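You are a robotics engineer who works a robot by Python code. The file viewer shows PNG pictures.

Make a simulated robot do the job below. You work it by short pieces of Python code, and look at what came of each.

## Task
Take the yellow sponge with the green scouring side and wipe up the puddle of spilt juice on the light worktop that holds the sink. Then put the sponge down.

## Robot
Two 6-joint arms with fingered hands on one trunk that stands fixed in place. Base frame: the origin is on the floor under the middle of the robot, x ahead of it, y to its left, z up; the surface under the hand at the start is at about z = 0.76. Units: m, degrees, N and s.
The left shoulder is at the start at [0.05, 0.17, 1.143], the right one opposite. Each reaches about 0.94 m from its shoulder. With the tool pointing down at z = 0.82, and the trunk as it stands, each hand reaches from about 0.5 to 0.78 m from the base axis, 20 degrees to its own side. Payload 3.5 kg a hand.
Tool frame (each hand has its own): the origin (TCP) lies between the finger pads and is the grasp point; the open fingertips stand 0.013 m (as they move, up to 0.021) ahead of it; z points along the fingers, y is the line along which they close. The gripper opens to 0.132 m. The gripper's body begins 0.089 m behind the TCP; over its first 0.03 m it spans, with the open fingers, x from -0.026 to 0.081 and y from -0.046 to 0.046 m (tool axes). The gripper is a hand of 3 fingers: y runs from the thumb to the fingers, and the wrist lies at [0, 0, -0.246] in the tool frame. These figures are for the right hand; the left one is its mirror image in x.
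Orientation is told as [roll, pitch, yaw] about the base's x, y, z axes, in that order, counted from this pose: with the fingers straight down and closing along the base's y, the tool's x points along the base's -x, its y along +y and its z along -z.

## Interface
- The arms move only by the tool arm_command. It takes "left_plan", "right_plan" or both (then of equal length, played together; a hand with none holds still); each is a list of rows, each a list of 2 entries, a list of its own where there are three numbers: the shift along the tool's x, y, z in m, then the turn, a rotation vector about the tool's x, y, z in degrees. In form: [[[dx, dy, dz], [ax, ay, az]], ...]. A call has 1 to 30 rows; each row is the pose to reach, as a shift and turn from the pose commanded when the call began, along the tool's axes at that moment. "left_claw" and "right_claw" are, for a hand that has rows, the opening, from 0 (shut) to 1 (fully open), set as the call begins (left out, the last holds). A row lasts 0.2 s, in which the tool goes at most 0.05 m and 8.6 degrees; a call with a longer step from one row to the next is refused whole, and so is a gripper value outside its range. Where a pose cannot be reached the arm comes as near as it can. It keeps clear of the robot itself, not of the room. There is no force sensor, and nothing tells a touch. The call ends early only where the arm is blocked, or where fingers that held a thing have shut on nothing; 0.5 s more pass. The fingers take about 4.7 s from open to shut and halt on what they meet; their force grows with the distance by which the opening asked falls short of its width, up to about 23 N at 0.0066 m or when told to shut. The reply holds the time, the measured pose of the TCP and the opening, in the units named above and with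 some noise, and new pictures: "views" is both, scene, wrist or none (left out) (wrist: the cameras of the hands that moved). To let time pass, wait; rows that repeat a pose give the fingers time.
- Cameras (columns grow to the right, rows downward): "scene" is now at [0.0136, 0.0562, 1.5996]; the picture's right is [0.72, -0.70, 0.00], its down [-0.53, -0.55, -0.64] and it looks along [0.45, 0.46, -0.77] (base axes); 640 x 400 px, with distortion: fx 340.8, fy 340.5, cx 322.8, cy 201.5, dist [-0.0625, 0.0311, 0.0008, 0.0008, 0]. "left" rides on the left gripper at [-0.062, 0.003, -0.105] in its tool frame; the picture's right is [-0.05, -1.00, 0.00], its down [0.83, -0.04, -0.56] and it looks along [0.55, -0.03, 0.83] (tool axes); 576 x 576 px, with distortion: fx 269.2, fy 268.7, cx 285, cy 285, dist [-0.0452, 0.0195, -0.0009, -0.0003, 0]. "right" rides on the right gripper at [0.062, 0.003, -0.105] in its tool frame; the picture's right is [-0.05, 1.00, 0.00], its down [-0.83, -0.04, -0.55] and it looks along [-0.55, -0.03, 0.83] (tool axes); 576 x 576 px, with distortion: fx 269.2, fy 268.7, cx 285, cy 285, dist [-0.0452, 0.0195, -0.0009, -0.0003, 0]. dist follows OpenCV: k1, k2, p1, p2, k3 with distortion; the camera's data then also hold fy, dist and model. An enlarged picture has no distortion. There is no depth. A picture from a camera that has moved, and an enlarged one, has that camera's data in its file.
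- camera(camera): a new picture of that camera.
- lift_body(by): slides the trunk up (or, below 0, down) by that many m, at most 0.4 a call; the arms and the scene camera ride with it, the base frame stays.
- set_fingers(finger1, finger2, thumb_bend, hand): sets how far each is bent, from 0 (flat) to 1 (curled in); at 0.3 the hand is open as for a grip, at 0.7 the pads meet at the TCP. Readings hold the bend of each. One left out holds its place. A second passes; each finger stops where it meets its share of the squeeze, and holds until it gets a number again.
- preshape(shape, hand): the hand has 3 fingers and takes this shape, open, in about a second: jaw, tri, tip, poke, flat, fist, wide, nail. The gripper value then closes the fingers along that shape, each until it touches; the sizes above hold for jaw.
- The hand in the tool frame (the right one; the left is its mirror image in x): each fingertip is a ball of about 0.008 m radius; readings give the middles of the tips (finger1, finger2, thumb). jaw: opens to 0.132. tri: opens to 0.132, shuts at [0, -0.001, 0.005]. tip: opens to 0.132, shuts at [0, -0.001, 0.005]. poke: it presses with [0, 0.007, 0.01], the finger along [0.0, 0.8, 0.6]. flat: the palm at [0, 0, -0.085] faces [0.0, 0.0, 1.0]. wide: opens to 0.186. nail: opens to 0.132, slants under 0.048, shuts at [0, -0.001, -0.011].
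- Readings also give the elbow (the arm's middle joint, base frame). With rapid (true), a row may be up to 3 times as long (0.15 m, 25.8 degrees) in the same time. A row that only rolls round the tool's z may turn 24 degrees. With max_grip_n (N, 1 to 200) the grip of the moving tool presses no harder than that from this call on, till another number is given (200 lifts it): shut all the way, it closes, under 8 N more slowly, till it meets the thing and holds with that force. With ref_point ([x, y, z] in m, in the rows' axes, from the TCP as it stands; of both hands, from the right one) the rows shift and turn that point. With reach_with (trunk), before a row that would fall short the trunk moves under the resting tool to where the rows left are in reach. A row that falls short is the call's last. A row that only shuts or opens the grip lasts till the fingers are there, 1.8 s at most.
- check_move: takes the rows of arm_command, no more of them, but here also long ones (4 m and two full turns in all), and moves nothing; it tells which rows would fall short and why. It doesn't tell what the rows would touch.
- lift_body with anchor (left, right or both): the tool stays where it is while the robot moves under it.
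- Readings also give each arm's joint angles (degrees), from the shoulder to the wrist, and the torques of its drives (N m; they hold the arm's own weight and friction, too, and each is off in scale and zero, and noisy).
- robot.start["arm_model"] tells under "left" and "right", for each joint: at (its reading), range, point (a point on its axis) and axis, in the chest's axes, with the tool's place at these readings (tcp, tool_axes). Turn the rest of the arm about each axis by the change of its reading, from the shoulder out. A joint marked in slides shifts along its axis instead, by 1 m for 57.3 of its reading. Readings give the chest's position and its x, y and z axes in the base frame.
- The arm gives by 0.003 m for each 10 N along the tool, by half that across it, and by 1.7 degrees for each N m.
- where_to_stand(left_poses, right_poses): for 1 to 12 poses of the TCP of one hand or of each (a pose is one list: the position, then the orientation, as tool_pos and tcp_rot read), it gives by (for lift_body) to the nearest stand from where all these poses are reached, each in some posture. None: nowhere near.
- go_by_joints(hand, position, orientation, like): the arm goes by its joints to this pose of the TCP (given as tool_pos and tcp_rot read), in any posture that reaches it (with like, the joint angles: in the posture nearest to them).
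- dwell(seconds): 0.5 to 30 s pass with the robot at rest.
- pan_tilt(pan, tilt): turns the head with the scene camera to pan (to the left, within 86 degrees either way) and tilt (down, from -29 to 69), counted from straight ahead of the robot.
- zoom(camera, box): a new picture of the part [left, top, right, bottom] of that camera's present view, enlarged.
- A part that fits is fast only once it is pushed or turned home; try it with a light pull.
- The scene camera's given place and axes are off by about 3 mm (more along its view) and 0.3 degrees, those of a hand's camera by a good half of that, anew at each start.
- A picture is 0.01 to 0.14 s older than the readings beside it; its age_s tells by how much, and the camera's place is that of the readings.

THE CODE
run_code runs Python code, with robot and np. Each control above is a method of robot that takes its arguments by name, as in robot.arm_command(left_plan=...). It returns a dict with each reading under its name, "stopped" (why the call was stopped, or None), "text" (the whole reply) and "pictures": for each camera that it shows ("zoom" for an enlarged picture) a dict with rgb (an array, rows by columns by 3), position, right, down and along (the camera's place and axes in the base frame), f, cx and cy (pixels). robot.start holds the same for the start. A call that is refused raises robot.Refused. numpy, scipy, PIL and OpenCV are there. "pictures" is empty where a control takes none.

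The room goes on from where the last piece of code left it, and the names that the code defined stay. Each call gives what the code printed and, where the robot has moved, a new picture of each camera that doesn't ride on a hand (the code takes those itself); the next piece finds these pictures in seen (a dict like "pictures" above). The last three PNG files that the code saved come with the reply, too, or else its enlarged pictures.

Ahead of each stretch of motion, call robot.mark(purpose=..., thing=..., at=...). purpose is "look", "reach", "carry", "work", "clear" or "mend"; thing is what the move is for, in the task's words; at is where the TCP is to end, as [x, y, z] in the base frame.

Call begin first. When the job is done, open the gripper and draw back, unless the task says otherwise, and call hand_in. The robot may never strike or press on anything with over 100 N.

Request:
begin()

```text
The code runs in /workdir/runs/start0.
clock: 0.0
left_tool_pos: [0.3792, 0.5661, 1.0843]
left_tcp_rot: [0.0, -0.2, 0.0]
left_opening: 0.1319
left_shape: jaw
left_bend: [0.3, 0.3, 0.3]
left_fingertips: [[-0.0126, 0.0736, 0.0056], [0.0119, 0.0746, 0.0053], [0.0003, -0.0745, 0.004]]
left_joint angles: [50.2, 110.1, 0.0, 7.3, 0.1, -110.1, 39.8]
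left_joint torques: [0.64, 12.1, -0.39, 9.28, -0.25, 0.05, 0.15]
left_elbow: [0.3154, 0.4936, 1.2978]
right_tool_pos: [0.6256, 0.0054, 1.1475]
right_tcp_rot: [-0.1, -0.1, 0.1]
right_opening: 0.1319
right_shape: jaw
right_bend: [0.3, 0.3, 0.3]
right_fingertips: [[0.0117, 0.0739, 0.0043], [-0.0123, 0.0749, 0.0053], [-0.0002, -0.0748, 0.0036]]
right_joint angles: [-16.9, 112.7, 0.0, 13.2, 0.0, -112.6, -73.1]
right_joint torques: [-0.25, 14.52, -1.09, 9.25, -0.2, -0.2, -0.1]
right_elbow: [0.535, -0.0234, 1.3587]
trunk travel left (down, up): [-0.628, 0.082]
chest position: [0.0009, 0.0007, 1.1423]
chest axes: [[1.0, 0.0, 0.0], [0.0, 1.0, -0.0007], [0.0, 0.0007, 1.0]]
head pan, tilt: [45.8, 50.1]
at 0 s; pictures: scene
```

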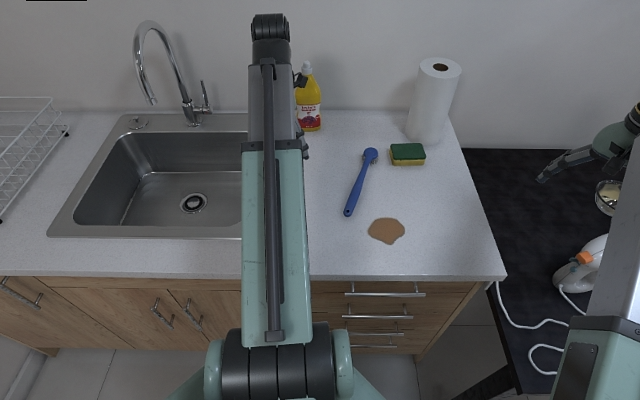

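```python
import json
from PIL import Image
print(robot.start.keys())
print(robot.start['arm_model'])
S=robot.start['pictures']['scene']
print({k:v for k,v in S.items() if k!='rgb'})
z=robot.zoom(camera='scene',box=[330,120,470,260])
print(z['text'])
Z0=z['pictures']['zoom']
Image.fromarray(Z0['rgb']).save('z0.png')
L=robot.camera(camera='left')['pictures']['left']
R_=robot.camera(camera='right')['pictures']['right']
Image.fromarray(L['rgb']).save('l.png');Image.fromarray(R_['rgb']).save('r.png')
for p in (Z0,L,R_): print({k:v for k,v in p.items() if k!='rgb'},p['rgb'].shape)
```

```text
dict_keys(['stopped', 'text', 'clock', 'left_tool_pos', 'left_tcp_rot', 'left_opening', 'left_shape', 'left_bend', 'left_fingertips', 'left_joint angles', 'left_joint torques', 'left_elbow', 'right_tool_pos', 'right_tcp_rot', 'right_opening', 'right_shape', 'right_bend', 'right_fingertips', 'right_joint angles', 'right_joint torques', 'right_elbow', 'trunk travel left (down, up)', 'chest position', 'chest axes', 'head pan, tilt', 'pictures', 'arm_model'])
{'left': {'at': [50.24, 110.12, 0.01, 7.29, 0.06, -110.05, 39.77], 'range': [[-107.0, 107.0], [38.0, 138.0], [0.0, 0.0], [0.0, 16.0], [-164.0, 164.0], [-115.0, 115.0], [-172.0, 172.0]], 'point': [[0.05, 0.1693, -0.1292], [0.05, 0.1692, 0.0008], [0.2301, 0.3857, 0.1042], [0.3186, 0.492, 0.1549], [0.3186, 0.492, 0.1549], [0.3786, 0.5642, 0.1894], [0.3787, 0.5642, 0.1244]], 'axis': [[0.0, -0.0007, 1.0], [0.7688, -0.6395, -0.0004], [0.0, 0.0, 0.0], [0.6005, 0.7216, 0.3445], [-0.6005, -0.7216, -0.3445], [0.7685, -0.6398, 0.0006], [-0.0016, -0.0009, 1.0]], 'slides': [False, False, False, True, False, False, False], 'tcp': [0.379, 0.5644, -0.057], 'tool_axes': [[-1.0, 0.0002, -0.0016], [0.0002, 1.0, 0.0009], [0.0016, 0.0009, -1.0]]}, 'right':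 {'at': [-16.87, 112.68, 0.0, 13.21, 0.02, -112.6, -73.1], 'range': [[-107.0, 107.0], [38.0, 138.0], [0.0, 0.0], [0.0, 16.0], [-164.0, 164.0], [-115.0, 115.0], [-172.0, 172.0]], 'point': [[0.05, -0.1707, -0.1294], [0.05, -0.1708, 0.0006], [0.3148, -0.0905, 0.1163], [0.5361, -0.0235, 0.213], [0.5361, -0.0235, 0.213], [0.6244, 0.0033, 0.2516], [0.6245, 0.0034, 0.1866]], 'axis': [[0.0, 0.0007, -1.0], [0.2902, -0.957, -0.0006], [0.0, 0.0, 0.0], [0.8829, 0.2675, 0.3858], [0.8829, 0.2675, 0.3858], [0.2903, -0.9569, -0.0009], [0.0013, 0.0013, -1.0]], 'slides': [False, False, False, True, False, False, False], 'tcp': [0.6247, 0.0036, 0.0052], 'tool_axes': [[-1.0, 0.0004, -0.0013], [0.0004, 1.0, 0.0013], [0.0013, 0.0013, -1.0]]}}
{'position': array([0.0136, 0.0562, 1.5996]), 'right': array([ 7.172e-01, -6.969e-01,  4.000e-04]), 'down': array([-0.5347, -0.5506, -0.6411]), 'along': array([ 0.447 ,  0.4595, -0.7675]), 'f': 340.8, 'cx': 322.8, 'cy': 201.5, 'fy': 340.5, 'dist': array([-0.0625,  0.0311,  0.0008,  0.0008,  0.    ]), 'model': 'radial', 'age_s': 0.015}
2.80 times; it has an f, cx and cy of its own
{'position': array([0.0136, 0.0562, 1.5996]), 'right': array([ 7.172e-01, -6.969e-01,  4.000e-04]), 'down': array([-0.5347, -0.5506, -0.6411]), 'along': array([ 0.447 ,  0.4595, -0.7675]), 'f': 952.6, 'cx': 101.3, 'cy': 231.3, 'age_s': 0.015} (397, 640, 3)
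{'position': array([0.4416, 0.5691, 1.1889]), 'right': array([ 0.0537, -0.9986,  0.002 ]), 'down': array([-0.8316, -0.0437,  0.5537]), 'along': array([-0.5529, -0.0314, -0.8327]), 'f': 269.2, 'cx': 285.0, 'cy': 285.0, 'fy': 268.7, 'dist': array([-0.0452,  0.0195, -0.0009, -0.0003,  0.    ]), 'model': 'radial', 'age_s': 0.013} (576, 576, 3)
{'position': array([0.5627, 0.0086, 1.2521]), 'right': array([ 5.180e-02,  9.986e-01, -3.000e-04]), 'down': array([ 0.8298, -0.0429,  0.5564]), 'along': array([ 0.5557, -0.0291, -0.8309]), 'f': 269.2, 'cx': 285.0, 'cy': 285.0, 'fy': 268.7, 'dist': array([-0.0452,  0.0195, -0.0009, -0.0003,  0.    ]), 'model': 'radial', 'age_s': 0.044} (576, 576, 3)
at 0 s; pictures: z0.png, l.png, r.png
```

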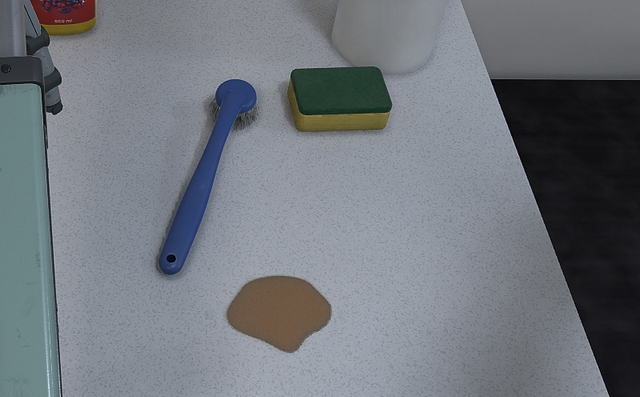

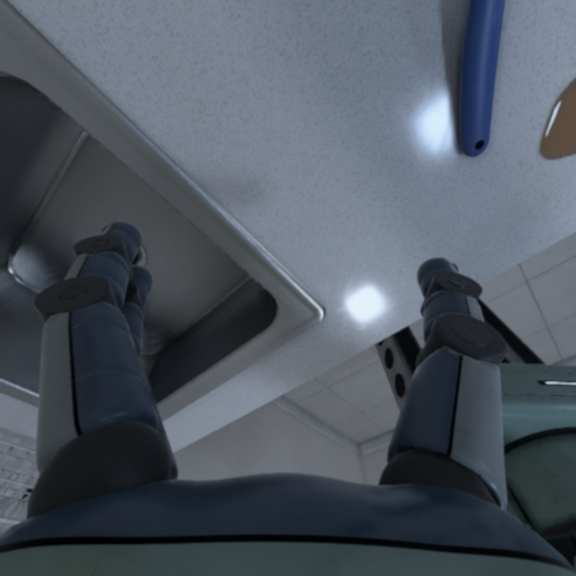

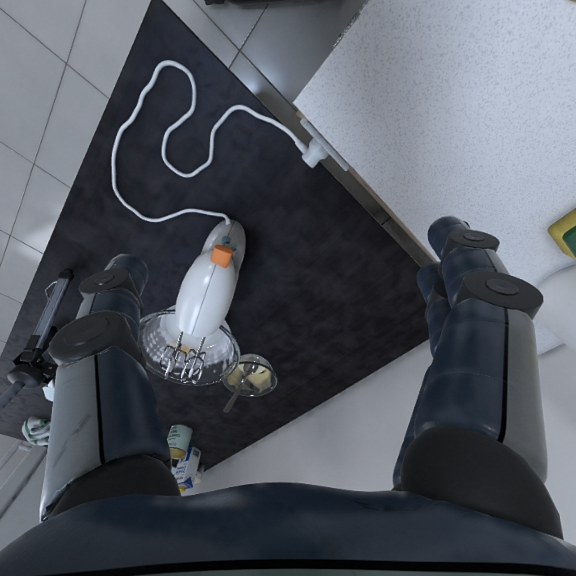

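```python
import cv2
def ray(P,u,v):
    K=np.array([[P['f'],0,P['cx']],[0,P.get('fy',P['f']),P['cy']],[0,0,1.]])
    d=np.array(P.get('dist',np.zeros(5)),float)
    x,y=cv2.undistortPointsIter(np.array([[[u,v]]],float),K,d,None,None,(3,50,1e-9))[0,0]
    r=x*P['right']+y*P['down']+P['along']
    return np.array(P['position']),r/np.linalg.norm(r)
def onz(P,u,v,z):
    o,r=ray(P,u,v);return o+r*(z-o[2])/r[2]
def tri(*obs):
    A=np.zeros((3,3));b=np.zeros(3);rs=[ray(*o) for o in obs]
    for o,r in rs:
        M=np.eye(3)-np.outer(r,r);A+=M;b+=M@o
    p=np.linalg.solve(A,b)
    return p.round(4),[round(float(np.linalg.norm(np.cross(p-o,r))),4) for o,r in rs]
def proj(P,p):
    q=np.array(p,float)-P['position'];c=np.array([q@P['right'],q@P['down'],q@P['along']])
    K=np.array([[P['f'],0,P['cx']],[0,P.get('fy',P['f']),P['cy']],[0,0,1.]])
    return cv2.projectPoints(c[None],np.zeros(3),np.zeros(3),K,np.array(P.get('dist',np.zeros(5)),float))[0][0,0]
print(tri((Z0,171,258),(L,480,144)))
print(tri((S,506,274),(R_,293,103)))
def zm(cam,box,name):
    p=robot.zoom(camera=cam,box=box)['pictures']['zoom'];Image.fromarray(p['rgb']).save(name);return p
Z1=zm('scene',[370,125,450,180],'z1.png')
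Z2=zm('scene',[350,205,430,255],'z2.png')
Z3=zm('right',[480,180,576,276],'z3.png')
```

```text
(array([0.4274, 0.3937, 0.9263]), [0.0016, 0.0016])
(array([0.5593, 0.0214, 0.9154]), [0.0043, 0.0043])
at 0 s; pictures: z1.png, z2.png, z3.png
```

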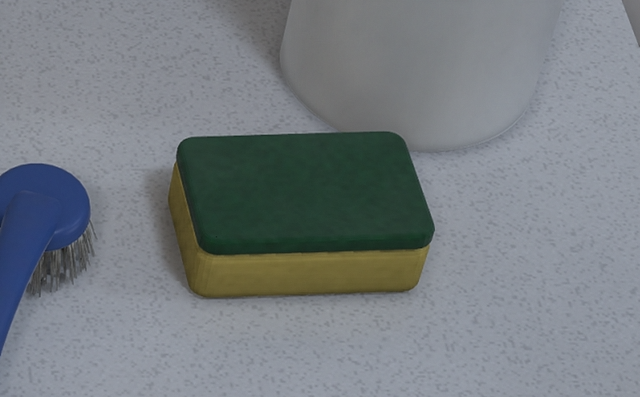

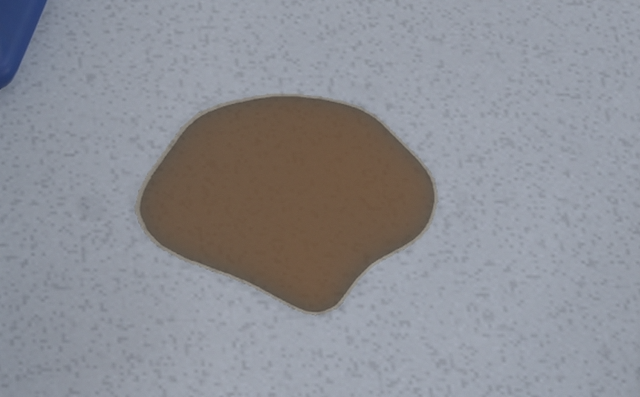

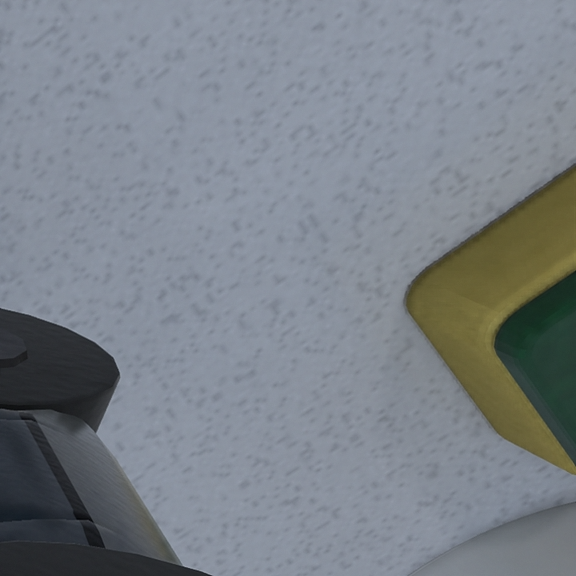

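```python
def rect(P,z,x0,x1,y0,y1,res):
    xs=np.arange(x1,x0,-res);ys=np.arange(y1,y0,-res)
    X,Y=np.meshgrid(xs,ys,indexing='ij')
    q=np.stack([X,Y,np.full_like(X,z)],-1)-P['position']
    c=np.stack([q@P['right'],q@P['down'],q@P['along']],-1)
    x=c[...,0]/c[...,2];y=c[...,1]/c[...,2]
    k1,k2,p1,p2,k3=P.get('dist',np.zeros(5))
    r2=x*x+y*y;k=1+k1*r2+k2*r2**2
    xd=x*k+2*p1*x*y+p2*(r2+2*x*x);yd=y*k+p1*(r2+2*y*y)+2*p2*x*y
    u=(P['f']*xd+P['cx']).astype(np.float32);v=(P.get('fy',P['f'])*yd+P['cy']).astype(np.float32)
    u[c[...,2]<0.01]=-1
    return cv2.remap(P['rgb'],u,v,cv2.INTER_LINEAR)
ims=[rect(P,0.91,0.1,0.95,-0.1,0.8,0.002) for P in (S,L,R_)]
Image.fromarray(np.hstack(ims)).save('top.png')
Z4=zm('left',[456,60,576,180],'z4.png')
Z5=zm('scene',[330,180,410,230],'z5.png')
print(tri((Z1,414,287),(Z3,405,298)))
```

```text
(array([0.7201, 0.3633, 0.9108]), [0.0018, 0.0018])
at 0 s; pictures: top.png, z4.png, z5.png
```

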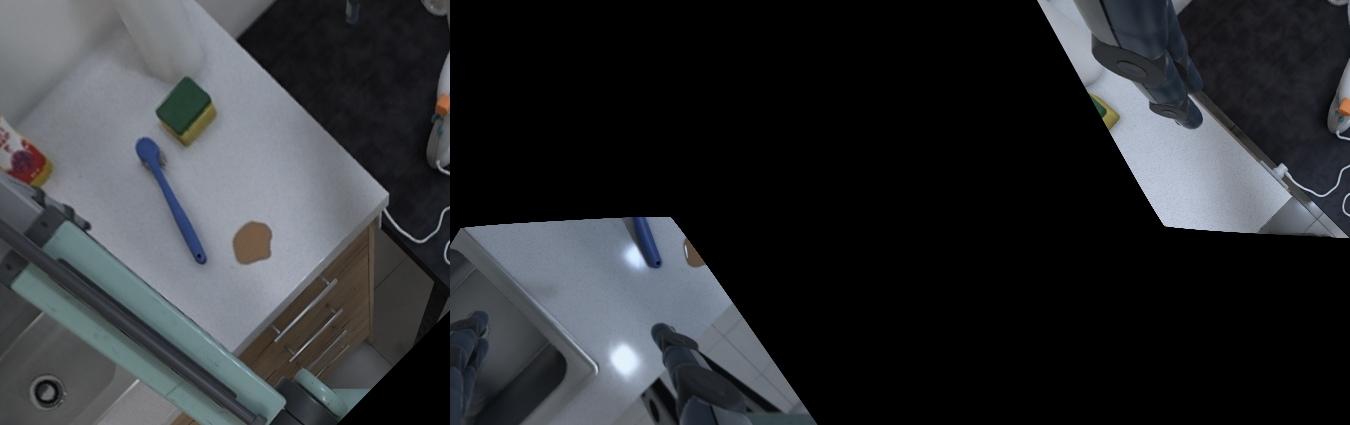

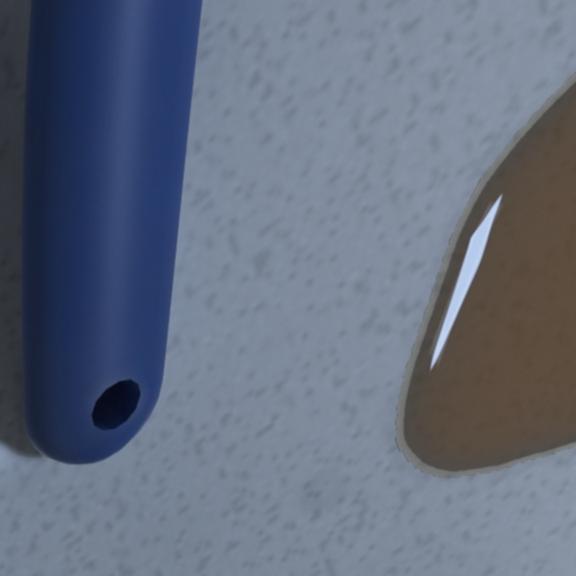

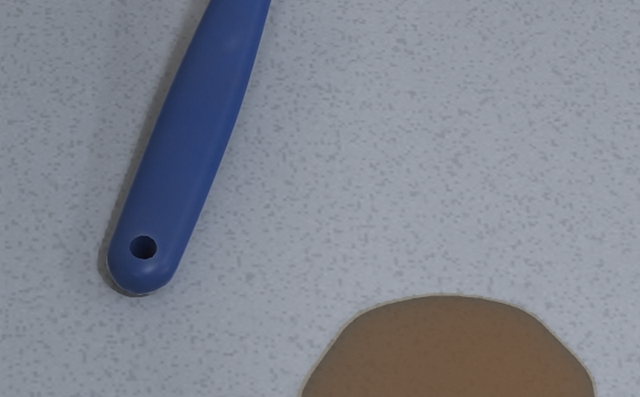

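```python
Z6=robot.zoom(camera='scene',box=[330,200,410,250])['pictures']['zoom']
def hp(im):
    g=cv2.cvtColor(im,cv2.COLOR_RGB2GRAY).astype(np.float32)
    return np.clip(cv2.GaussianBlur(g,(0,0),1.2)-cv2.GaussianBlur(g,(0,0),6),-8,8)
def match(A,B,c,z=0.91,h=0.012,m=0.015,res=0.0003):
    a=hp(rect(A,z,c[0]-h-m,c[0]+h+m,c[1]-h-m,c[1]+h+m,res))
    b=hp(rect(B,z,c[0]-h,c[0]+h,c[1]-h,c[1]+h,res))
    r=cv2.matchTemplate(a,b,cv2.TM_CCOEFF_NORMED);_,mx,_,loc=cv2.minMaxLoc(r)
    pa=np.array([c[0]+m-loc[1]*res,c[1]+m-loc[0]*res,z]);pb=np.array([c[0],c[1],z])
    return round(mx,2),(pa-pb).round(4),tri((A,*proj(A,pa)),(B,*proj(B,pb)))
for uv in [(290,300),(290,450),(330,150)]:
    c=onz(Z4,*uv,0.91);print(c,match(Z6,Z4,c))
Z7=robot.zoom(camera='scene',box=[395,140,475,190])['pictures']['zoom']
for uv in [(250,250),(300,120),(280,420)]:
    c=onz(Z3,*uv,0.91);print(c,match(Z7,Z3,c))
print(tri((Z4,116,404),(Z5,143,246)))
```

```text
[0.44360152 0.35911349 0.91      ] (0.95, array([0.0051, 0.0009, 0.    ]), (array([0.4452, 0.3595, 0.9123]), [0.002, 0.002]))
[0.41854054 0.34516669 0.91      ] (0.96, array([0.0048, 0.0006, 0.    ]), (array([0.4202, 0.3455, 0.9121]), [0.0019, 0.0019]))
[0.46636112 0.36435476 0.91      ] (0.95, array([0.0051, 0.0012, 0.    ]), (array([0.4678, 0.3648, 0.9125]), [0.0019, 0.0019]))
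[0.70525906 0.32062497 0.91      ] (0.98, array([0.0051, 0.0042, 0.    ]), (array([0.7067, 0.3225, 0.9109]), [0.0024, 0.0024]))
[0.675675   0.31833575 0.91      ] (0.94, array([0.0048, 0.0042, 0.    ]), (array([0.677 , 0.3202, 0.911 ]), [0.0023, 0.0023]))
[0.74976656 0.34725847 0.91      ] (0.95, array([0.0051, 0.0042, 0.    ]), (array([0.7516, 0.3495, 0.9104]), [0.0022, 0.0022]))
(array([0.4271, 0.3938, 0.9264]), [0.0017, 0.0017])
at 0 s; pictures: 010_zoom.png, 011_zoom.png
```

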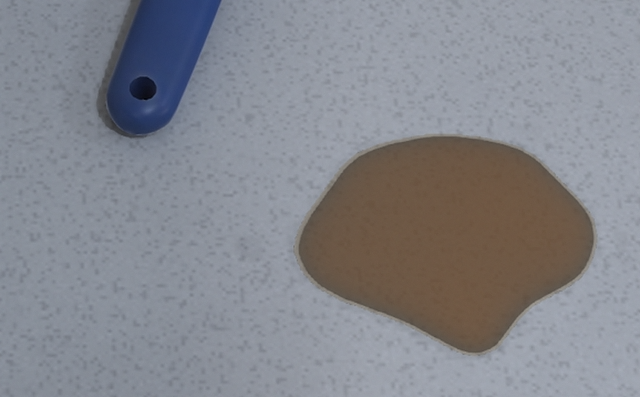

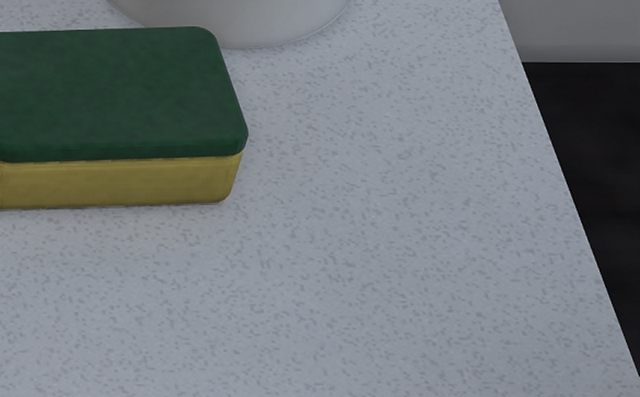

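```python
ZT=0.911
print('bottom', onz(Z1,193,298,ZT),onz(Z1,419,291,ZT),onz(Z1,167,198,ZT))
for h in (0.03,0.035,0.04):
    pts=[onz(Z1,u,v,ZT+h) for u,v in [(174,138),(400,131),(438,243),(202,250)]]
    print(h,np.round(pts,4).tolist(),np.mean(pts,0), [round(np.linalg.norm(pts[i]-pts[(i+1)%4]),4) for i in range(4)], [round(np.degrees(np.arctan2(*(pts[(i+1)%4]-pts[i])[1::-1])),1) for i in range(4)])
roll=np.array([onz(Z1,u,v,ZT) for u,v in [(281,68),(300,104),(335,128),(440,152),(490,141),(525,113)]])
print(roll)
A=np.c_[2*roll[:,:2],np.ones(len(roll))];s=np.linalg.lstsq(A,(roll[:,:2]**2).sum(1),rcond=None)[0];print('roll',s[:2],np.sqrt(s[2]+s[0]**2+s[1]**2))
hsv=cv2.cvtColor(Z2['rgb'],cv2.COLOR_RGB2HSV)
m=((Z2['rgb'][...,0].astype(int)-Z2['rgb'][...,2])>8).astype(np.uint8)
cs=max(cv2.findContours(m,cv2.RETR_EXTERNAL,cv2.CHAIN_APPROX_NONE)[0],key=len)[:,0]
pud=np.array([onz(Z2,u,v,ZT) for u,v in cs[::10]])
print(pud.mean(0),pud.min(0),pud.max(0),cv2.contourArea(pud[:,:2].astype(np.float32)))
print('edge',onz(S,320,276,ZT),onz(S,506,274,ZT),onz(S,460,148,ZT))
print('brush',onz(Z0,236,95,ZT+0.035),onz(Z0,171,272,ZT+0.01))
print('rolltop',[onz(S,440,67,ZT+h) for h in (0.2,0.23,0.26)])
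Image.fromarray(rect(S,ZT,0.25,0.95,0.0,0.7,0.001)).save('top.png')
```

```text
bottom [0.65230072 0.42342942 0.911     ] [0.72159069 0.36182829 0.911     ] [0.69211177 0.46876644 0.911     ]
0.03 [[0.6936, 0.472, 0.941], [0.7643, 0.4094, 0.941], [0.7189, 0.3592, 0.941], [0.6485, 0.4219, 0.941]] [0.70632318 0.41562043 0.941     ] [np.float64(0.0944), np.float64(0.0678), np.float64(0.0943), np.float64(0.0674)] [np.float64(-41.5), np.float64(-132.1), np.float64(138.3), np.float64(48.0)]
0.035 [[0.6884, 0.4688, 0.946], [0.7586, 0.4068, 0.946], [0.7135, 0.3569, 0.946], [0.6437, 0.4191, 0.946]] [0.70106413 0.41289176 0.946     ] [np.float64(0.0937), np.float64(0.0672), np.float64(0.0936), np.float64(0.0669)] [np.float64(-41.5), np.float64(-132.1), np.float64(138.3), np.float64(48.0)]
0.04 [[0.6833, 0.4657, 0.951], [0.7529, 0.4041, 0.951], [0.7082, 0.3546, 0.951], [0.6388, 0.4164, 0.951]] [0.69580507 0.41016309 0.951     ] [np.float64(0.093), np.float64(0.0667), np.float64(0.0929), np.float64(0.0664)] [np.float64(-41.5), np.float64(-132.1), np.float64(138.3), np.float64(48.0)]
[[0.79599974 0.48749908 0.911     ]
 [0.78203928 0.46666459 0.911     ]
 [0.77991777 0.44635537 0.911     ]
 [0.7994422  0.4054619  0.911     ]
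 [0.82096072 0.39457514 0.911     ]
 [0.84767224 0.39451097 0.911     ]]
roll [0.83467954 0.44819167] 0.0552819087990166
[0.46357177 0.29528871 0.911     ] [0.42032557 0.25653078 0.911     ] [0.5071601  0.33454047 0.911     ] 0.005348136659777403
edge [0.2591216  0.31742987 0.911     ] [0.56334238 0.02553804 0.911     ] [0.86588177 0.32897754 0.911     ]
brush [0.61806862 0.48154669 0.946     ] [0.4205158  0.38487418 0.921     ]
rolltop [array([0.88717142, 0.47508663, 1.111     ]), array([0.8335342 , 0.44936703, 1.141     ]), array([0.77989699, 0.42364742, 1.171     ])]
at 0 s; pictures: top.png
```

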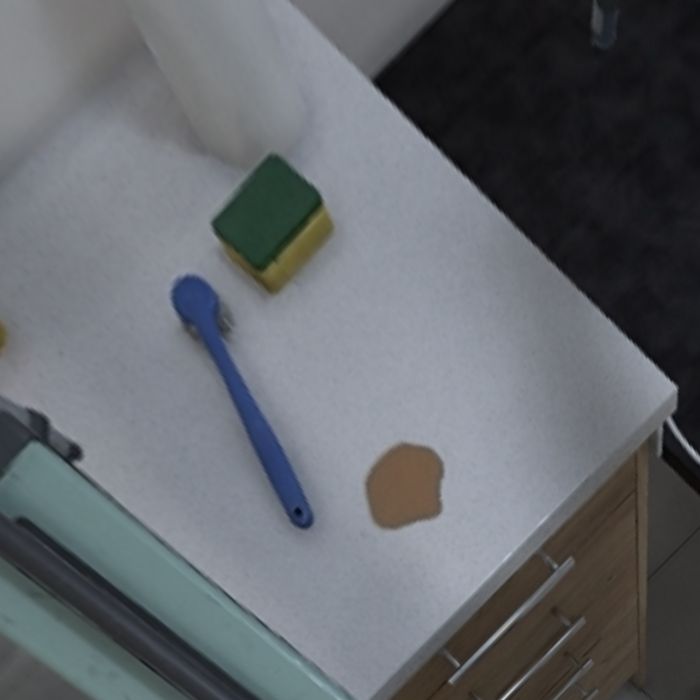

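```python
from scipy.spatial.transform import Rotation as Rot, Slerp
R0=np.diag([-1.,1,-1])
def Rm(rpy): return Rot.from_euler('xyz',rpy,degrees=True).as_matrix()@R0
def rpy(R): return Rot.from_matrix(R@R0.T).as_euler('xyz',degrees=True)
def rows(p0,Ra,poses):
    return [[(Ra.T@(np.array(p)-p0)).tolist(),np.degrees(Rot.from_matrix(Ra.T@R).as_rotvec()).tolist()] for p,R in poses]
pc=np.array(robot.start['left_tool_pos']);Rc=Rm(robot.start['left_tcp_rot'])
for o in ([0,0,-41.7],[0,-10,-41.7],[0,-15,-41.7],[0,-10,-131.7]):
    R=Rm(o);print(o,R[:,2].round(3))
    r=robot.check_move(left_plan=rows(pc,Rc,[([0.69,0.41,1.0],R),([0.704,0.414,0.97],R),([0.704,0.414,0.936],R),([0.5,0.3,0.99],R),([0.46,0.294,0.936],R),([0.41,0.25,0.936],R)]))
    print(r['text'])
a=zm('scene',[520,90,640,200],'a.png');b=zm('scene',[230,10,350,170],'b.png')
```

```text
[0, 0, -41.7] [ 0.  0. -1.]
left hand would fall short: row 2, 6 (row 2: joint 3 at its end (1 is at the shoulder); short by 0.01 m and 0.0 degrees; no clear posture reaches the last pose from here; it does with the tool turned by [-11.0, 10.0, 0.0] degrees about the base axes; with reach_with the robot looks for a place from which the rows are in reach)
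left fingertips at the last pose, as now bent (base frame): [[0.468, 0.296, 0.932], [0.45, 0.312, 0.932], [0.36, 0.193, 0.933]]
[0, -10, -41.7] [ 0.13  -0.116 -0.985]
left hand would fall short: row 5, 6 (row 5: joint 3 at its end (1 is at the shoulder); short by 0.018 m and 0.0 degrees; no clear posture reaches the last pose from here; it does with the tool turned by [-22.0, 20.0, -5.0] degrees about the base axes; with reach_with the robot looks for a place from which the rows are in reach)
left fingertips at the last pose, as now bent (base frame): [[0.468, 0.296, 0.934], [0.451, 0.312, 0.93], [0.36, 0.193, 0.933]]
[0, -15, -41.7] [ 0.193 -0.172 -0.966]
left hand would fall short: row 5, 6 (row 5: joint 3 at its end (1 is at the shoulder); short by 0.032 m and 0.0 degrees; no clear posture reaches the last pose from here; it does with the tool turned by [-22.0, 19.0, -8.0] degrees about the base axes; with reach_with the robot looks for a place from which the rows are in reach)
left fingertips at the last pose, as now bent (base frame): [[0.468, 0.296, 0.935], [0.451, 0.311, 0.929], [0.36, 0.192, 0.933]]
[0, -10, -131.7] [-0.116 -0.13  -0.985]
left hand would fall short: row 1, 2, 3, 6 (row 1: joint 3 at its end (1 is at the shoulder); short by 0.044 m and 16.0 degrees; no clear posture reaches the last pose from here; it does with the tool turned by [10.0, 11.0, -3.0] degrees about the base axes; with reach_with the robot looks for a place from which the rows are in reach)
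left fingertips at the last pose, as now bent (base frame): [[0.456, 0.19, 0.934], [0.472, 0.208, 0.93], [0.353, 0.298, 0.933]]
at 0 s; pictures: scene, a.png, b.png
```

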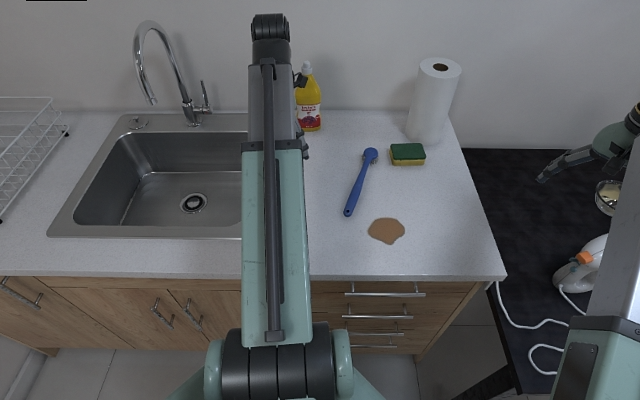

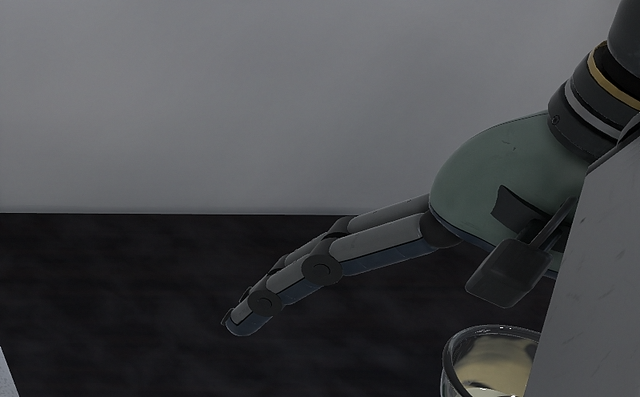

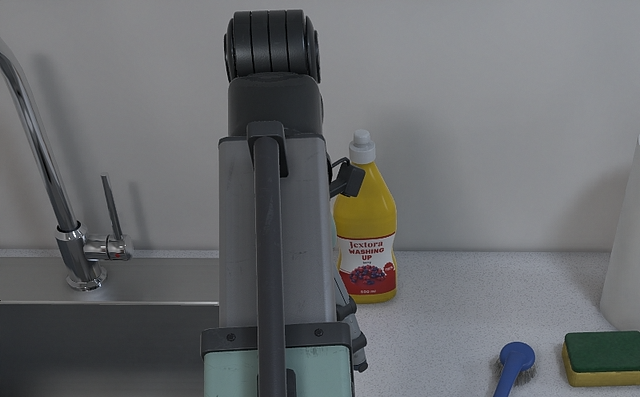

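```python
pc=np.array(robot.start['left_tool_pos']);Rc=Rm([0,0,0])
def ease(n):
    t=np.arange(1,n+1)/n
    return 0.35*t+0.65*(0.5-0.5*np.cos(np.pi*t))
def bez(P,t):
    P=[np.array(p,float) for p in P]
    while len(P)>1: P=[a*(1-t)+b*t for a,b in zip(P[:-1],P[1:])]
    return P[0]
def curve(ctrl,Ra,Rb,n):
    sl=Slerp([0,1],Rot.from_matrix([Ra,Rb]))
    return [(bez(ctrl,t),sl(min(t,1)).as_matrix()) for t in ease(n)]
def ext(p,R): return np.linalg.norm(np.array(p)-0.246*R[:,2]-np.array([0.051,0.17,1.143]))
def show(r):
    for k in ('stopped','clock','left_tool_pos','left_tcp_rot','left_opening','left_bend','left_fingertips','left_joint angles','left_joint torques','chest position'): print(k,r.get(k))
def go(poses,**kw):
    global pc,Rc
    r=robot.arm_command(left_plan=rows(pc,Rc,poses),**kw)
    pc,Rc=np.array(poses[-1][0],float),poses[-1][1]
    show(r)
    if r['stopped']: print(r['text'])
    return r
Rg=Rm([0,-10,-41.7])
pre=np.array([0.692,0.411,0.995])
P=curve([pc,[0.55,0.47,1.085],[0.665,0.41,1.06],pre],Rc,Rg,12)
print([round(ext(*p),3) for p in P])
c=robot.check_move(left_plan=rows(pc,Rc,P));print(c['text'])
if 'short' not in c['text']:
    robot.mark(purpose='reach',thing='yellow sponge with the green scouring side',at=[0.703,0.413,0.937])
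    r=go(P,left_claw=0.7,views='wrist')
    L1=r['pictures']['left'];Image.fromarray(L1['rgb']).save('l1.png')
```

```text
[np.float64(0.551), np.float64(0.558), np.float64(0.569), np.float64(0.584), np.float64(0.602), np.float64(0.62), np.float64(0.636), np.float64(0.65), np.float64(0.66), np.float64(0.667), np.float64(0.671), np.float64(0.673)]
every row is in reach
left fingertips at the last pose, as now bent (base frame): [[0.751, 0.457, 0.994], [0.733, 0.473, 0.989], [0.643, 0.354, 0.992]]
stopped None
clock 3.7
left_tool_pos [0.6912, 0.4114, 0.9974]
left_tcp_rot [0.0, -10.0, -41.6]
left_opening 0.0889
left_bend [0.42, 0.42, 0.43]
left_fingertips [[-0.0117, 0.0541, 0.0051], [0.0122, 0.054, 0.0049], [-0.0004, -0.0548, 0.0035]]
left_joint angles [23.8, 98.3, 0.0, 14.5, 9.1, -94.0, 25.6]
left_joint torques [0.47, 16.3, -0.58, 4.7, -0.02, 0.02, 0.17]
chest position [0.0013, 0.0005, 1.1423]
at 4 s; pictures: scene, l1.png
```

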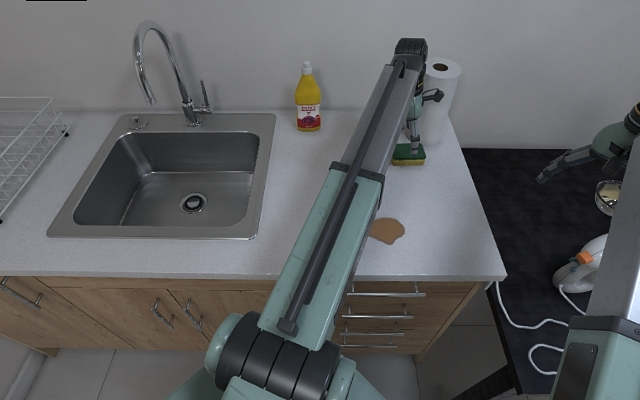

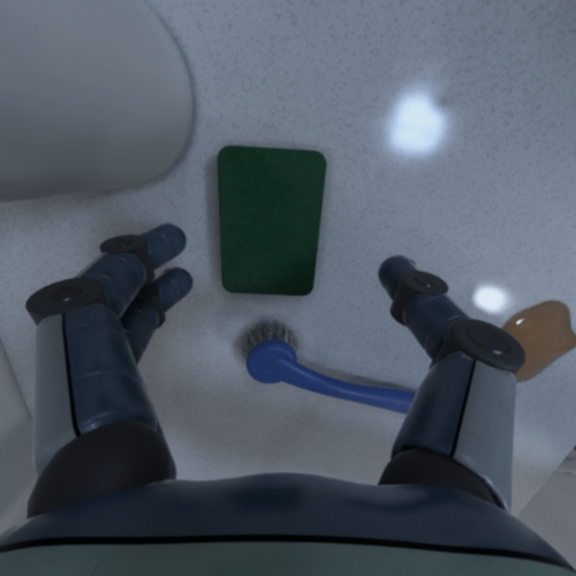

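```python
for h in (0.03,0.032):
    pts=[onz(L1,u,v,0.91+h) for u,v in [(217,145),(328,151),(312,296),(222,293)]]
    print(h,np.round(pts,4).tolist(),np.mean(pts,0), [round(np.linalg.norm(pts[i]-pts[(i+1)%4]),4) for i in range(4)], [round(np.degrees(np.arctan2(*(pts[(i+1)%4]-pts[i])[1::-1])),1) for i in range(4)])
for a_,b_ in zip([(400,131),(438,243),(202,250),(174,138)],[(217,145),(328,151),(312,296),(222,293)]): print(tri((Z1,*a_),(L1,*b_)))
roll=np.array([onz(L1,u,v,0.91) for u,v in [(193,110),(186,70),(189,145),(170,170),(170,35)]])
A=np.c_[2*roll[:,:2],np.ones(len(roll))];s=np.linalg.lstsq(A,(roll[:,:2]**2).sum(1),rcond=None)[0];print('roll',s[:2],np.sqrt(s[2]+s[0]**2+s[1]**2))
Z8=robot.zoom(camera='left',box=[280,40,440,200])['pictures']['zoom']
for uv in [(250,250),(300,120),(280,420),(330,350)]:
    c=onz(Z3,*uv,0.91);print(c,match(Z8,Z3,c))
print(onz(L1,530,340,0.91))
```

```text
0.03 [[0.7597, 0.4057, 0.94], [0.7173, 0.358, 0.94], [0.6482, 0.4207, 0.94], [0.6901, 0.4687, 0.94]] [0.70382365 0.41325799 0.94      ] [np.float64(0.0638), np.float64(0.0933), np.float64(0.0637), np.float64(0.0939)] [np.float64(-131.6), np.float64(137.8), np.float64(48.9), np.float64(-42.2)]
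0.032 [[0.7593, 0.4054, 0.942], [0.7175, 0.3583, 0.942], [0.6491, 0.4202, 0.942], [0.6905, 0.4677, 0.942]] [0.70409245 0.41291835 0.942     ] [np.float64(0.063), np.float64(0.0922), np.float64(0.063), np.float64(0.0928)] [np.float64(-131.6), np.float64(137.8), np.float64(48.9), np.float64(-42.2)]
(array([0.758 , 0.4056, 0.9468]), [0.0008, 0.0008])
(array([0.7174, 0.3584, 0.9424]), [0.0001, 0.0001])
(array([0.6484, 0.4211, 0.941 ]), [0.0007, 0.0007])
(array([0.6905, 0.4687, 0.9434]), [0.0015, 0.0015])
roll [0.82808514 0.44415177] 0.053698801033939515
[0.70525906 0.32062497 0.91      ] (0.87, array([0.0003, 0.0021, 0.    ]), (array([0.7057, 0.3221, 0.9084]), [0.0003, 0.0003]))
[0.675675   0.31833575 0.91      ] (0.86, array([0.0009, 0.0021, 0.    ]), (array([0.6762, 0.3199, 0.9083]), [0.0001, 0.0001]))
[0.74976656 0.34725847 0.91      ] (0.74, array([0.    , 0.0015, 0.    ]), (array([0.7502, 0.3484, 0.9088]), [0.0003, 0.0003]))
[0.73149709 0.35067487 0.91      ] (0.56, array([0.0003, 0.0015, 0.    ]), (array([0.732 , 0.3519, 0.9088]), [0.0002, 0.0002]))
[0.46809782 0.29532236 0.91      ]
at 4 s; pictures: 022_zoom.png
```

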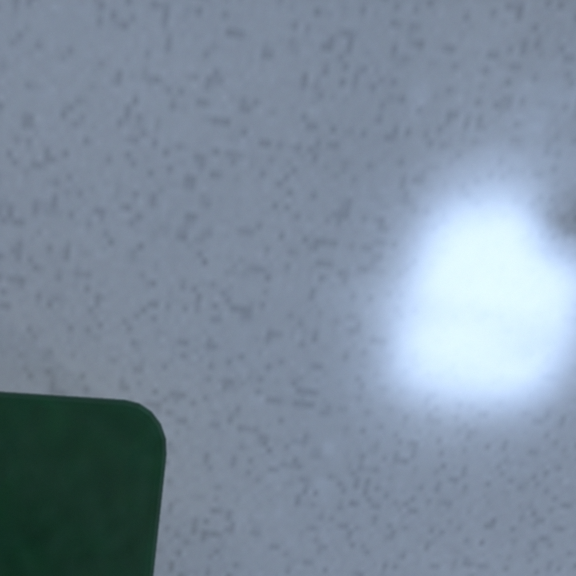

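```python
ZT=0.9095
g=np.array([0.7036,0.4136,0.9305])
robot.mark(purpose='reach',thing='yellow sponge with the green scouring side',at=g.tolist())
r=go(curve([pc,[0.7036,0.4136,0.97],g],Rc,Rg,5),left_claw=0.64,views='wrist')
L2=r['pictures']['left'];Image.fromarray(L2['rgb']).save('l2.png')
if not r['stopped']:
    r=go([(pc,Rc)],left_claw=0.0,max_grip_n=14,views='wrist')
    print(r['text'])
    L3=r['pictures']['left'];Image.fromarray(L3['rgb']).save('l3.png')
    Z9=zm('scene',[370,125,450,180],'z9.png')
```

```text
stopped None
clock 5.2
left_tool_pos [0.7035, 0.4136, 0.9321]
left_tcp_rot [-0.1, -10.0, -41.6]
left_opening 0.0829
left_bend [0.45, 0.45, 0.45]
left_fingertips [[-0.0121, 0.0507, 0.0046], [0.0118, 0.0503, 0.0048], [0.0002, -0.0512, 0.0038]]
left_joint angles [23.6, 92.7, 0.0, 14.9, 9.1, -88.5, 24.9]
left_joint torques [0.4, 15.85, -0.7, 2.77, -0.05, 0.22, 0.13]
chest position [0.0013, 0.0005, 1.1423]
stopped None
clock 10.4
left_tool_pos [0.7035, 0.4135, 0.9324]
left_tcp_rot [-0.1, -10.0, -41.6]
left_opening 0.0278
left_bend [0.73, 0.73, 0.5]
left_fingertips [[-0.0121, 0.0011, 0.0037], [0.0123, 0.0008, 0.0035], [-0.0001, -0.0422, 0.004]]
left_joint angles [23.6, 92.7, 0.0, 14.9, 9.1, -88.6, 24.9]
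left_joint torques [0.62, 16.15, -0.74, 2.8, -0.12, 0.16, 0.15]
chest position [0.0012, 0.0004, 1.1423]
clock: 10.4
left_tool_pos: [0.7035, 0.4135, 0.9324]
left_tcp_rot: [-0.1, -10.0, -41.6]
left_opening: 0.0278
left_shape: jaw
left_bend: [0.73, 0.73, 0.5]
left_fingertips: [[-0.0121, 0.0011, 0.0037], [0.0123, 0.0008, 0.0035], [-0.0001, -0.0422, 0.004]]
left_joint angles: [23.6, 92.7, 0.0, 14.9, 9.1, -88.6, 24.9]
left_joint torques: [0.62, 16.15, -0.74, 2.8, -0.12, 0.16, 0.15]
left_elbow: [0.5802, 0.4011, 1.1725]
right_tool_pos: [0.6242, 0.0061, 1.1468]
right_tcp_rot: [-0.1, -0.1, 0.1]
right_opening: 0.1319
right_shape: jaw
right_bend: [0.3, 0.3, 0.3]
right_fingertips: [[0.0117, 0.0739, 0.0043], [-0.0123, 0.0749, 0.0053], [-0.0002, -0.0748, 0.0036]]
right_joint angles: [-16.9, 112.6, 0.0, 13.2, 0.0, -112.6, -73.1]
right_joint torques: [-0.06, 14.47, -1.06, 9.43, -0.21, -0.2, -0.12]
right_elbow: [0.5346, -0.0209, 1.3566]
left joints allow a turn about the tool's z of: [190.0, -140.0]
trunk travel left (down, up): [-0.628, 0.082]
chest position: [0.0012, 0.0004, 1.1423]
chest axes: [[1.0, 0.0, -0.0003], [0.0, 1.0, -0.0005], [0.0003, 0.0005, 1.0]]
head pan, tilt: [45.8, 50.1]
at 10 s; pictures: scene, l2.png, l3.png, z9.png
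```

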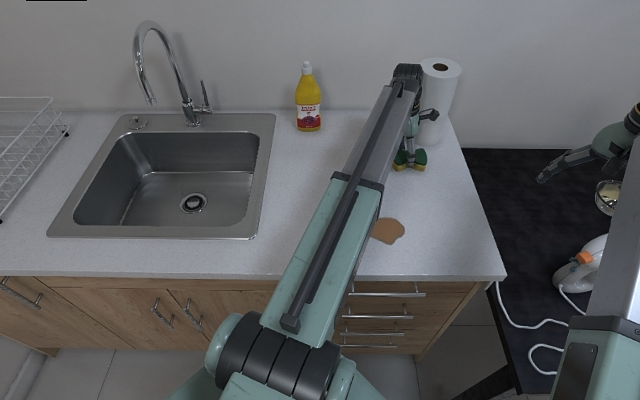

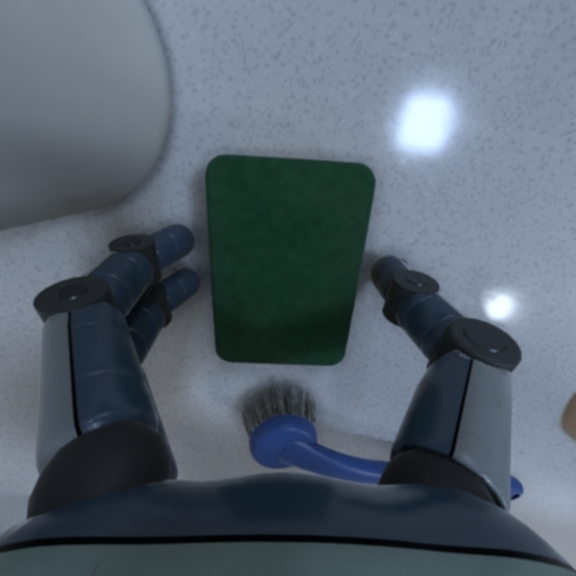

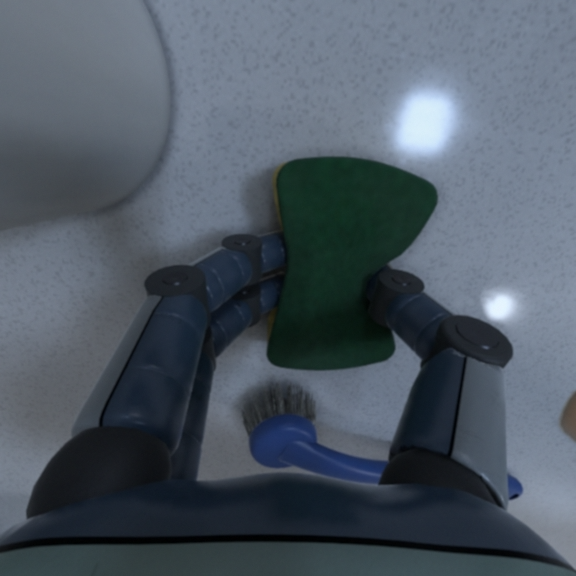

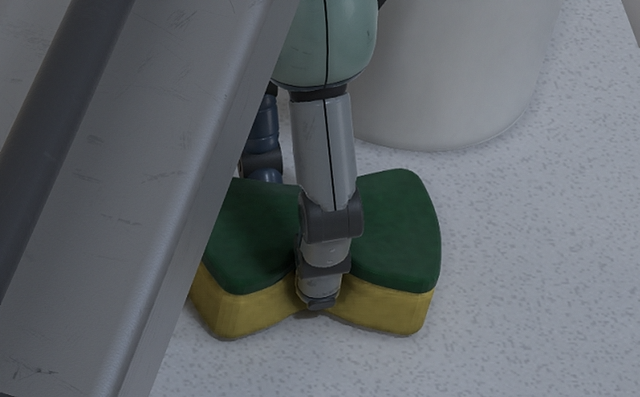

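```python
r=go([(pc,Rc)],left_claw=0.36,views='wrist')
L4=r['pictures']['left'];Image.fromarray(L4['rgb']).save('l4.png')
Z9=zm('scene',[370,125,450,180],'z9.png')
```

```text
stopped None
clock 12.3
left_tool_pos [0.7036, 0.4136, 0.9323]
left_tcp_rot [0.0, -10.0, -41.6]
left_opening 0.0421
left_bend [0.57, 0.58, 0.57]
left_fingertips [[-0.0121, 0.0291, 0.0049], [0.0121, 0.029, 0.0051], [0.0002, -0.03, 0.0043]]
left_joint angles [23.6, 92.7, 0.0, 14.9, 9.0, -88.5, 24.9]
left_joint torques [0.59, 15.98, -0.67, 2.23, -0.06, 0.04, 0.13]
chest position [0.0013, 0.0005, 1.1423]
at 12 s; pictures: scene, l4.png, z9.png
```

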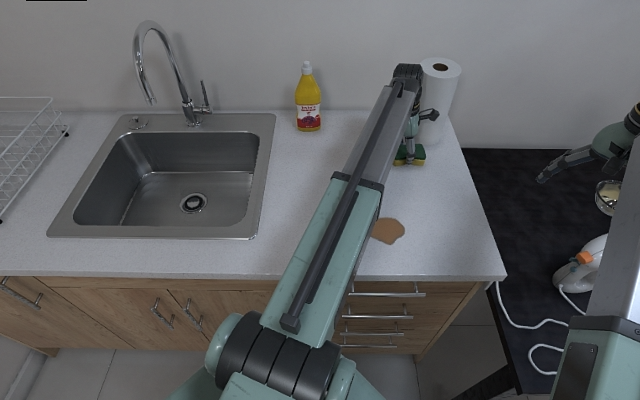

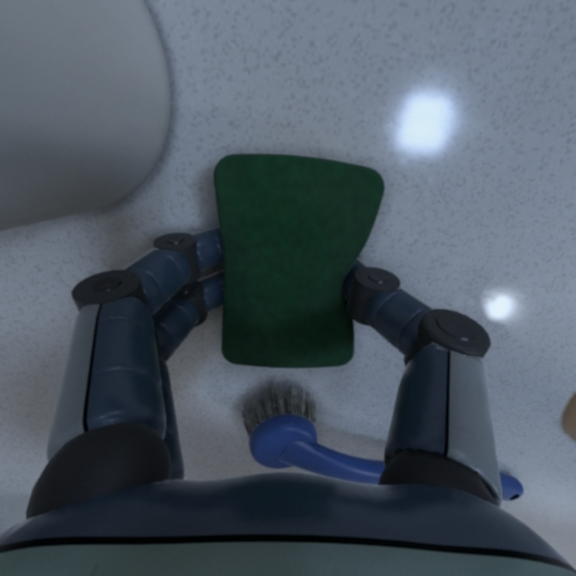

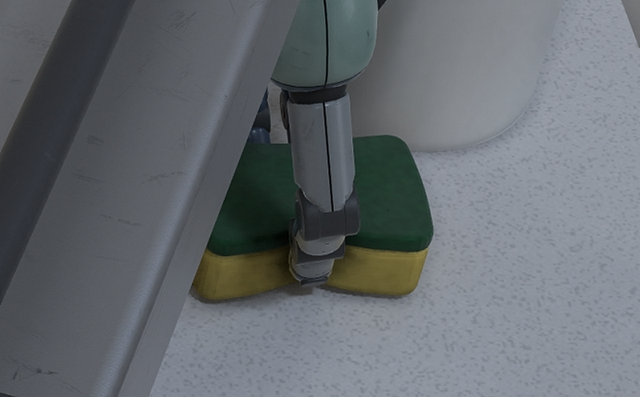

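```python
YW=-150
Rw=Rm([0,-10,YW])
ea=np.array([np.cos(np.radians(YW+180)),np.sin(np.radians(YW+180)),0]);eb=np.array([ea[1],-ea[0],0])
pudc=pud-np.array([0.003,0.001,0]);c0=np.array([0.4605,0.2945,0])
print('a',((pudc-c0)@ea).min(),((pudc-c0)@ea).max(),'b',((pudc-c0)@eb).min(),((pudc-c0)@eb).max())
print('brush',(np.array([0.426,0.393,0])-c0)@ea,(np.array([0.426,0.393,0])-c0)@eb,(np.array([0.614,0.48,0])-c0)@eb)
def W(a,b,z): return c0+a*ea+b*eb+np.array([0,0,z])
n=20
ctrl=[pc,pc+[-0.01,-0.012,0.075],[0.60,0.33,1.0],W(0.012,-0.028,1.01),W(0.012,-0.028,0.953)]
P=[]
for i,t in enumerate(ease(n)):
    s=np.clip((i+1-2)/(n-2),0,1);s=0.5*s+0.5*(0.5-0.5*np.cos(np.pi*s))
    P.append((bez(ctrl,t),Rm([0,-10,-41.7+(YW+41.7)*s])))
hand=np.array([[x,y,z] for x in(-0.024,0.024) for y,z in((0.045,0),(0.068,-0.04),(0.05,-0.1),(0.046,-0.14),(-0.068,-0.04))]+[[-0.081,y,-0.1] for y in(-0.025,0.025)])
print([round(float(np.linalg.norm((p+hand@R.T)[:,:2]-[0.829,0.445],axis=1).min()-0.055),3) for p,R in [(pc,Rc)]+P[:8]])
print([round(float(ext(*p)),3) for p in P], ext(W(-0.025,0,0.927),Rw))
c=robot.check_move(left_plan=rows(pc,Rc,P));print(c['text'])
if 'short' not in c['text']:
    robot.mark(purpose='carry',thing='yellow sponge to the puddle of spilt juice',at=P[-1][0].tolist())
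    r=go(P,views='wrist')
    L5=r['pictures']['left'];Image.fromarray(L5['rgb']).save('l5.png')
```

```text
a -0.04155323323063677 0.04062363469705377 b -0.04380961706807247 0.045306490314392635
brush 0.019372123569436846 -0.10255350227276726 -0.08389771240201341
[0.013, 0.014, 0.016, 0.018, 0.022, 0.032, 0.046, 0.066, 0.088]
[0.677, 0.675, 0.673, 0.669, 0.662, 0.653, 0.64, 0.624, 0.606, 0.586, 0.566, 0.546, 0.528, 0.513, 0.5, 0.491, 0.485, 0.482, 0.48, 0.479] 0.4460566138286677
every row is in reach
left fingertips at the last pose, as now bent (base frame): [[0.46, 0.292, 0.951], [0.481, 0.304, 0.947], [0.441, 0.349, 0.95]]
stopped None
clock 16.7
left_tool_pos [0.4579, 0.3231, 0.9542]
left_tcp_rot [0.0, -10.2, -149.8]
left_opening 0.0463
left_bend [0.56, 0.55, 0.56]
left_fingertips [[-0.0119, 0.0308, 0.0047], [0.0125, 0.032, 0.0053], [-0.0002, -0.0345, 0.0049]]
left_joint angles [21.5, 96.4, 0.0, 3.5, 1.6, -106.4, -81.0]
left_joint torques [0.24, 10.78, -0.86, 3.74, -0.32, -0.12, 0.1]
chest position [0.0011, 0.0004, 1.1423]
at 17 s; pictures: scene, l5.png
```

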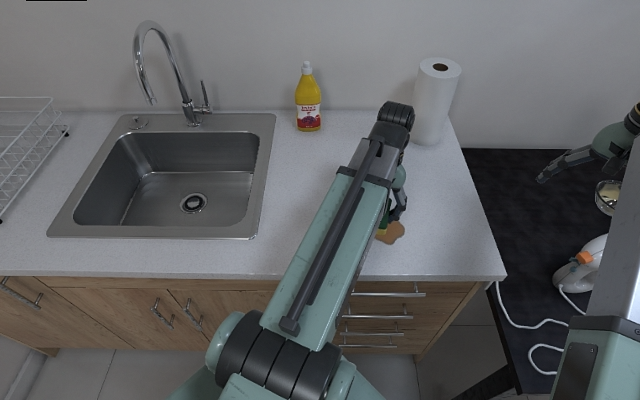

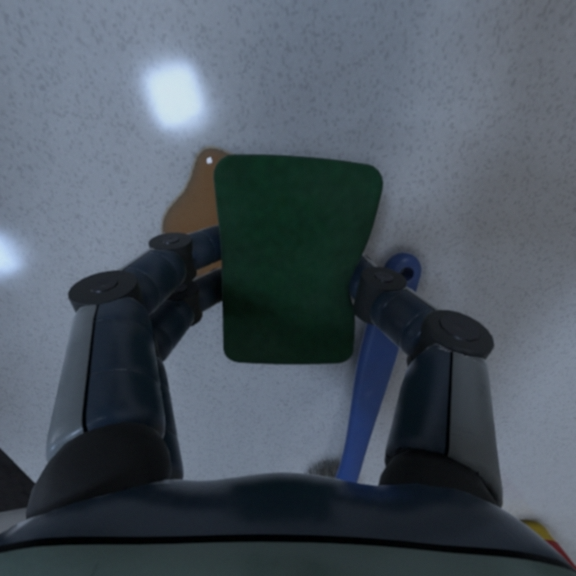

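```python
print([( (onz(L5,u,v,ZT)-c0)@ea,(onz(L5,u,v,ZT)-c0)@eb) for u,v in [(210,148),(163,225)]])
ZW=0.9275
P=[(W(0.006,-0.030,0.944),Rw),(W(0.001,-0.032,0.935),Rw),(W(0,-0.032,0.929),Rw),(W(0,-0.030,ZW),Rw)]
P+=[(W(0,b,ZW),Rw) for b in np.linspace(-0.026,0.055,16)]
robot.mark(purpose='work',thing='wipe up the puddle of spilt juice with the sponge',at=P[-1][0].tolist())
r=go(P,views='wrist')
L6=r['pictures']['left'];Image.fromarray(L6['rgb']).save('l6.png')
Z9=zm('scene',[360,195,450,260],'z9.png')
Rr=robot.camera(camera='right')['pictures']['right'];Image.fromarray(Rr['rgb']).save('r.png')
```

```text
[(np.float64(-0.03952671481924194), np.float64(0.014978580263715346)), (np.float64(0.0027670778841233008), np.float64(0.04462629402961253))]
stopped None
clock 21.2
left_tool_pos [0.4874, 0.2465, 0.929]
left_tcp_rot [0.0, -10.2, -149.7]
left_opening 0.0458
left_bend [0.56, 0.56, 0.56]
left_fingertips [[-0.012, 0.0314, 0.0056], [0.0119, 0.0306, 0.006], [-0.0002, -0.0345, 0.0049]]
left_joint angles [11.6, 93.5, 0.0, 3.7, 3.2, -103.0, -70.8]
left_joint torques [-0.2, 10.13, -0.65, 3.04, 0.25, 0.08, 0.17]
chest position [0.0009, 0.0003, 1.1424]
at 21 s; pictures: scene, l6.png, z9.png, r.png
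```

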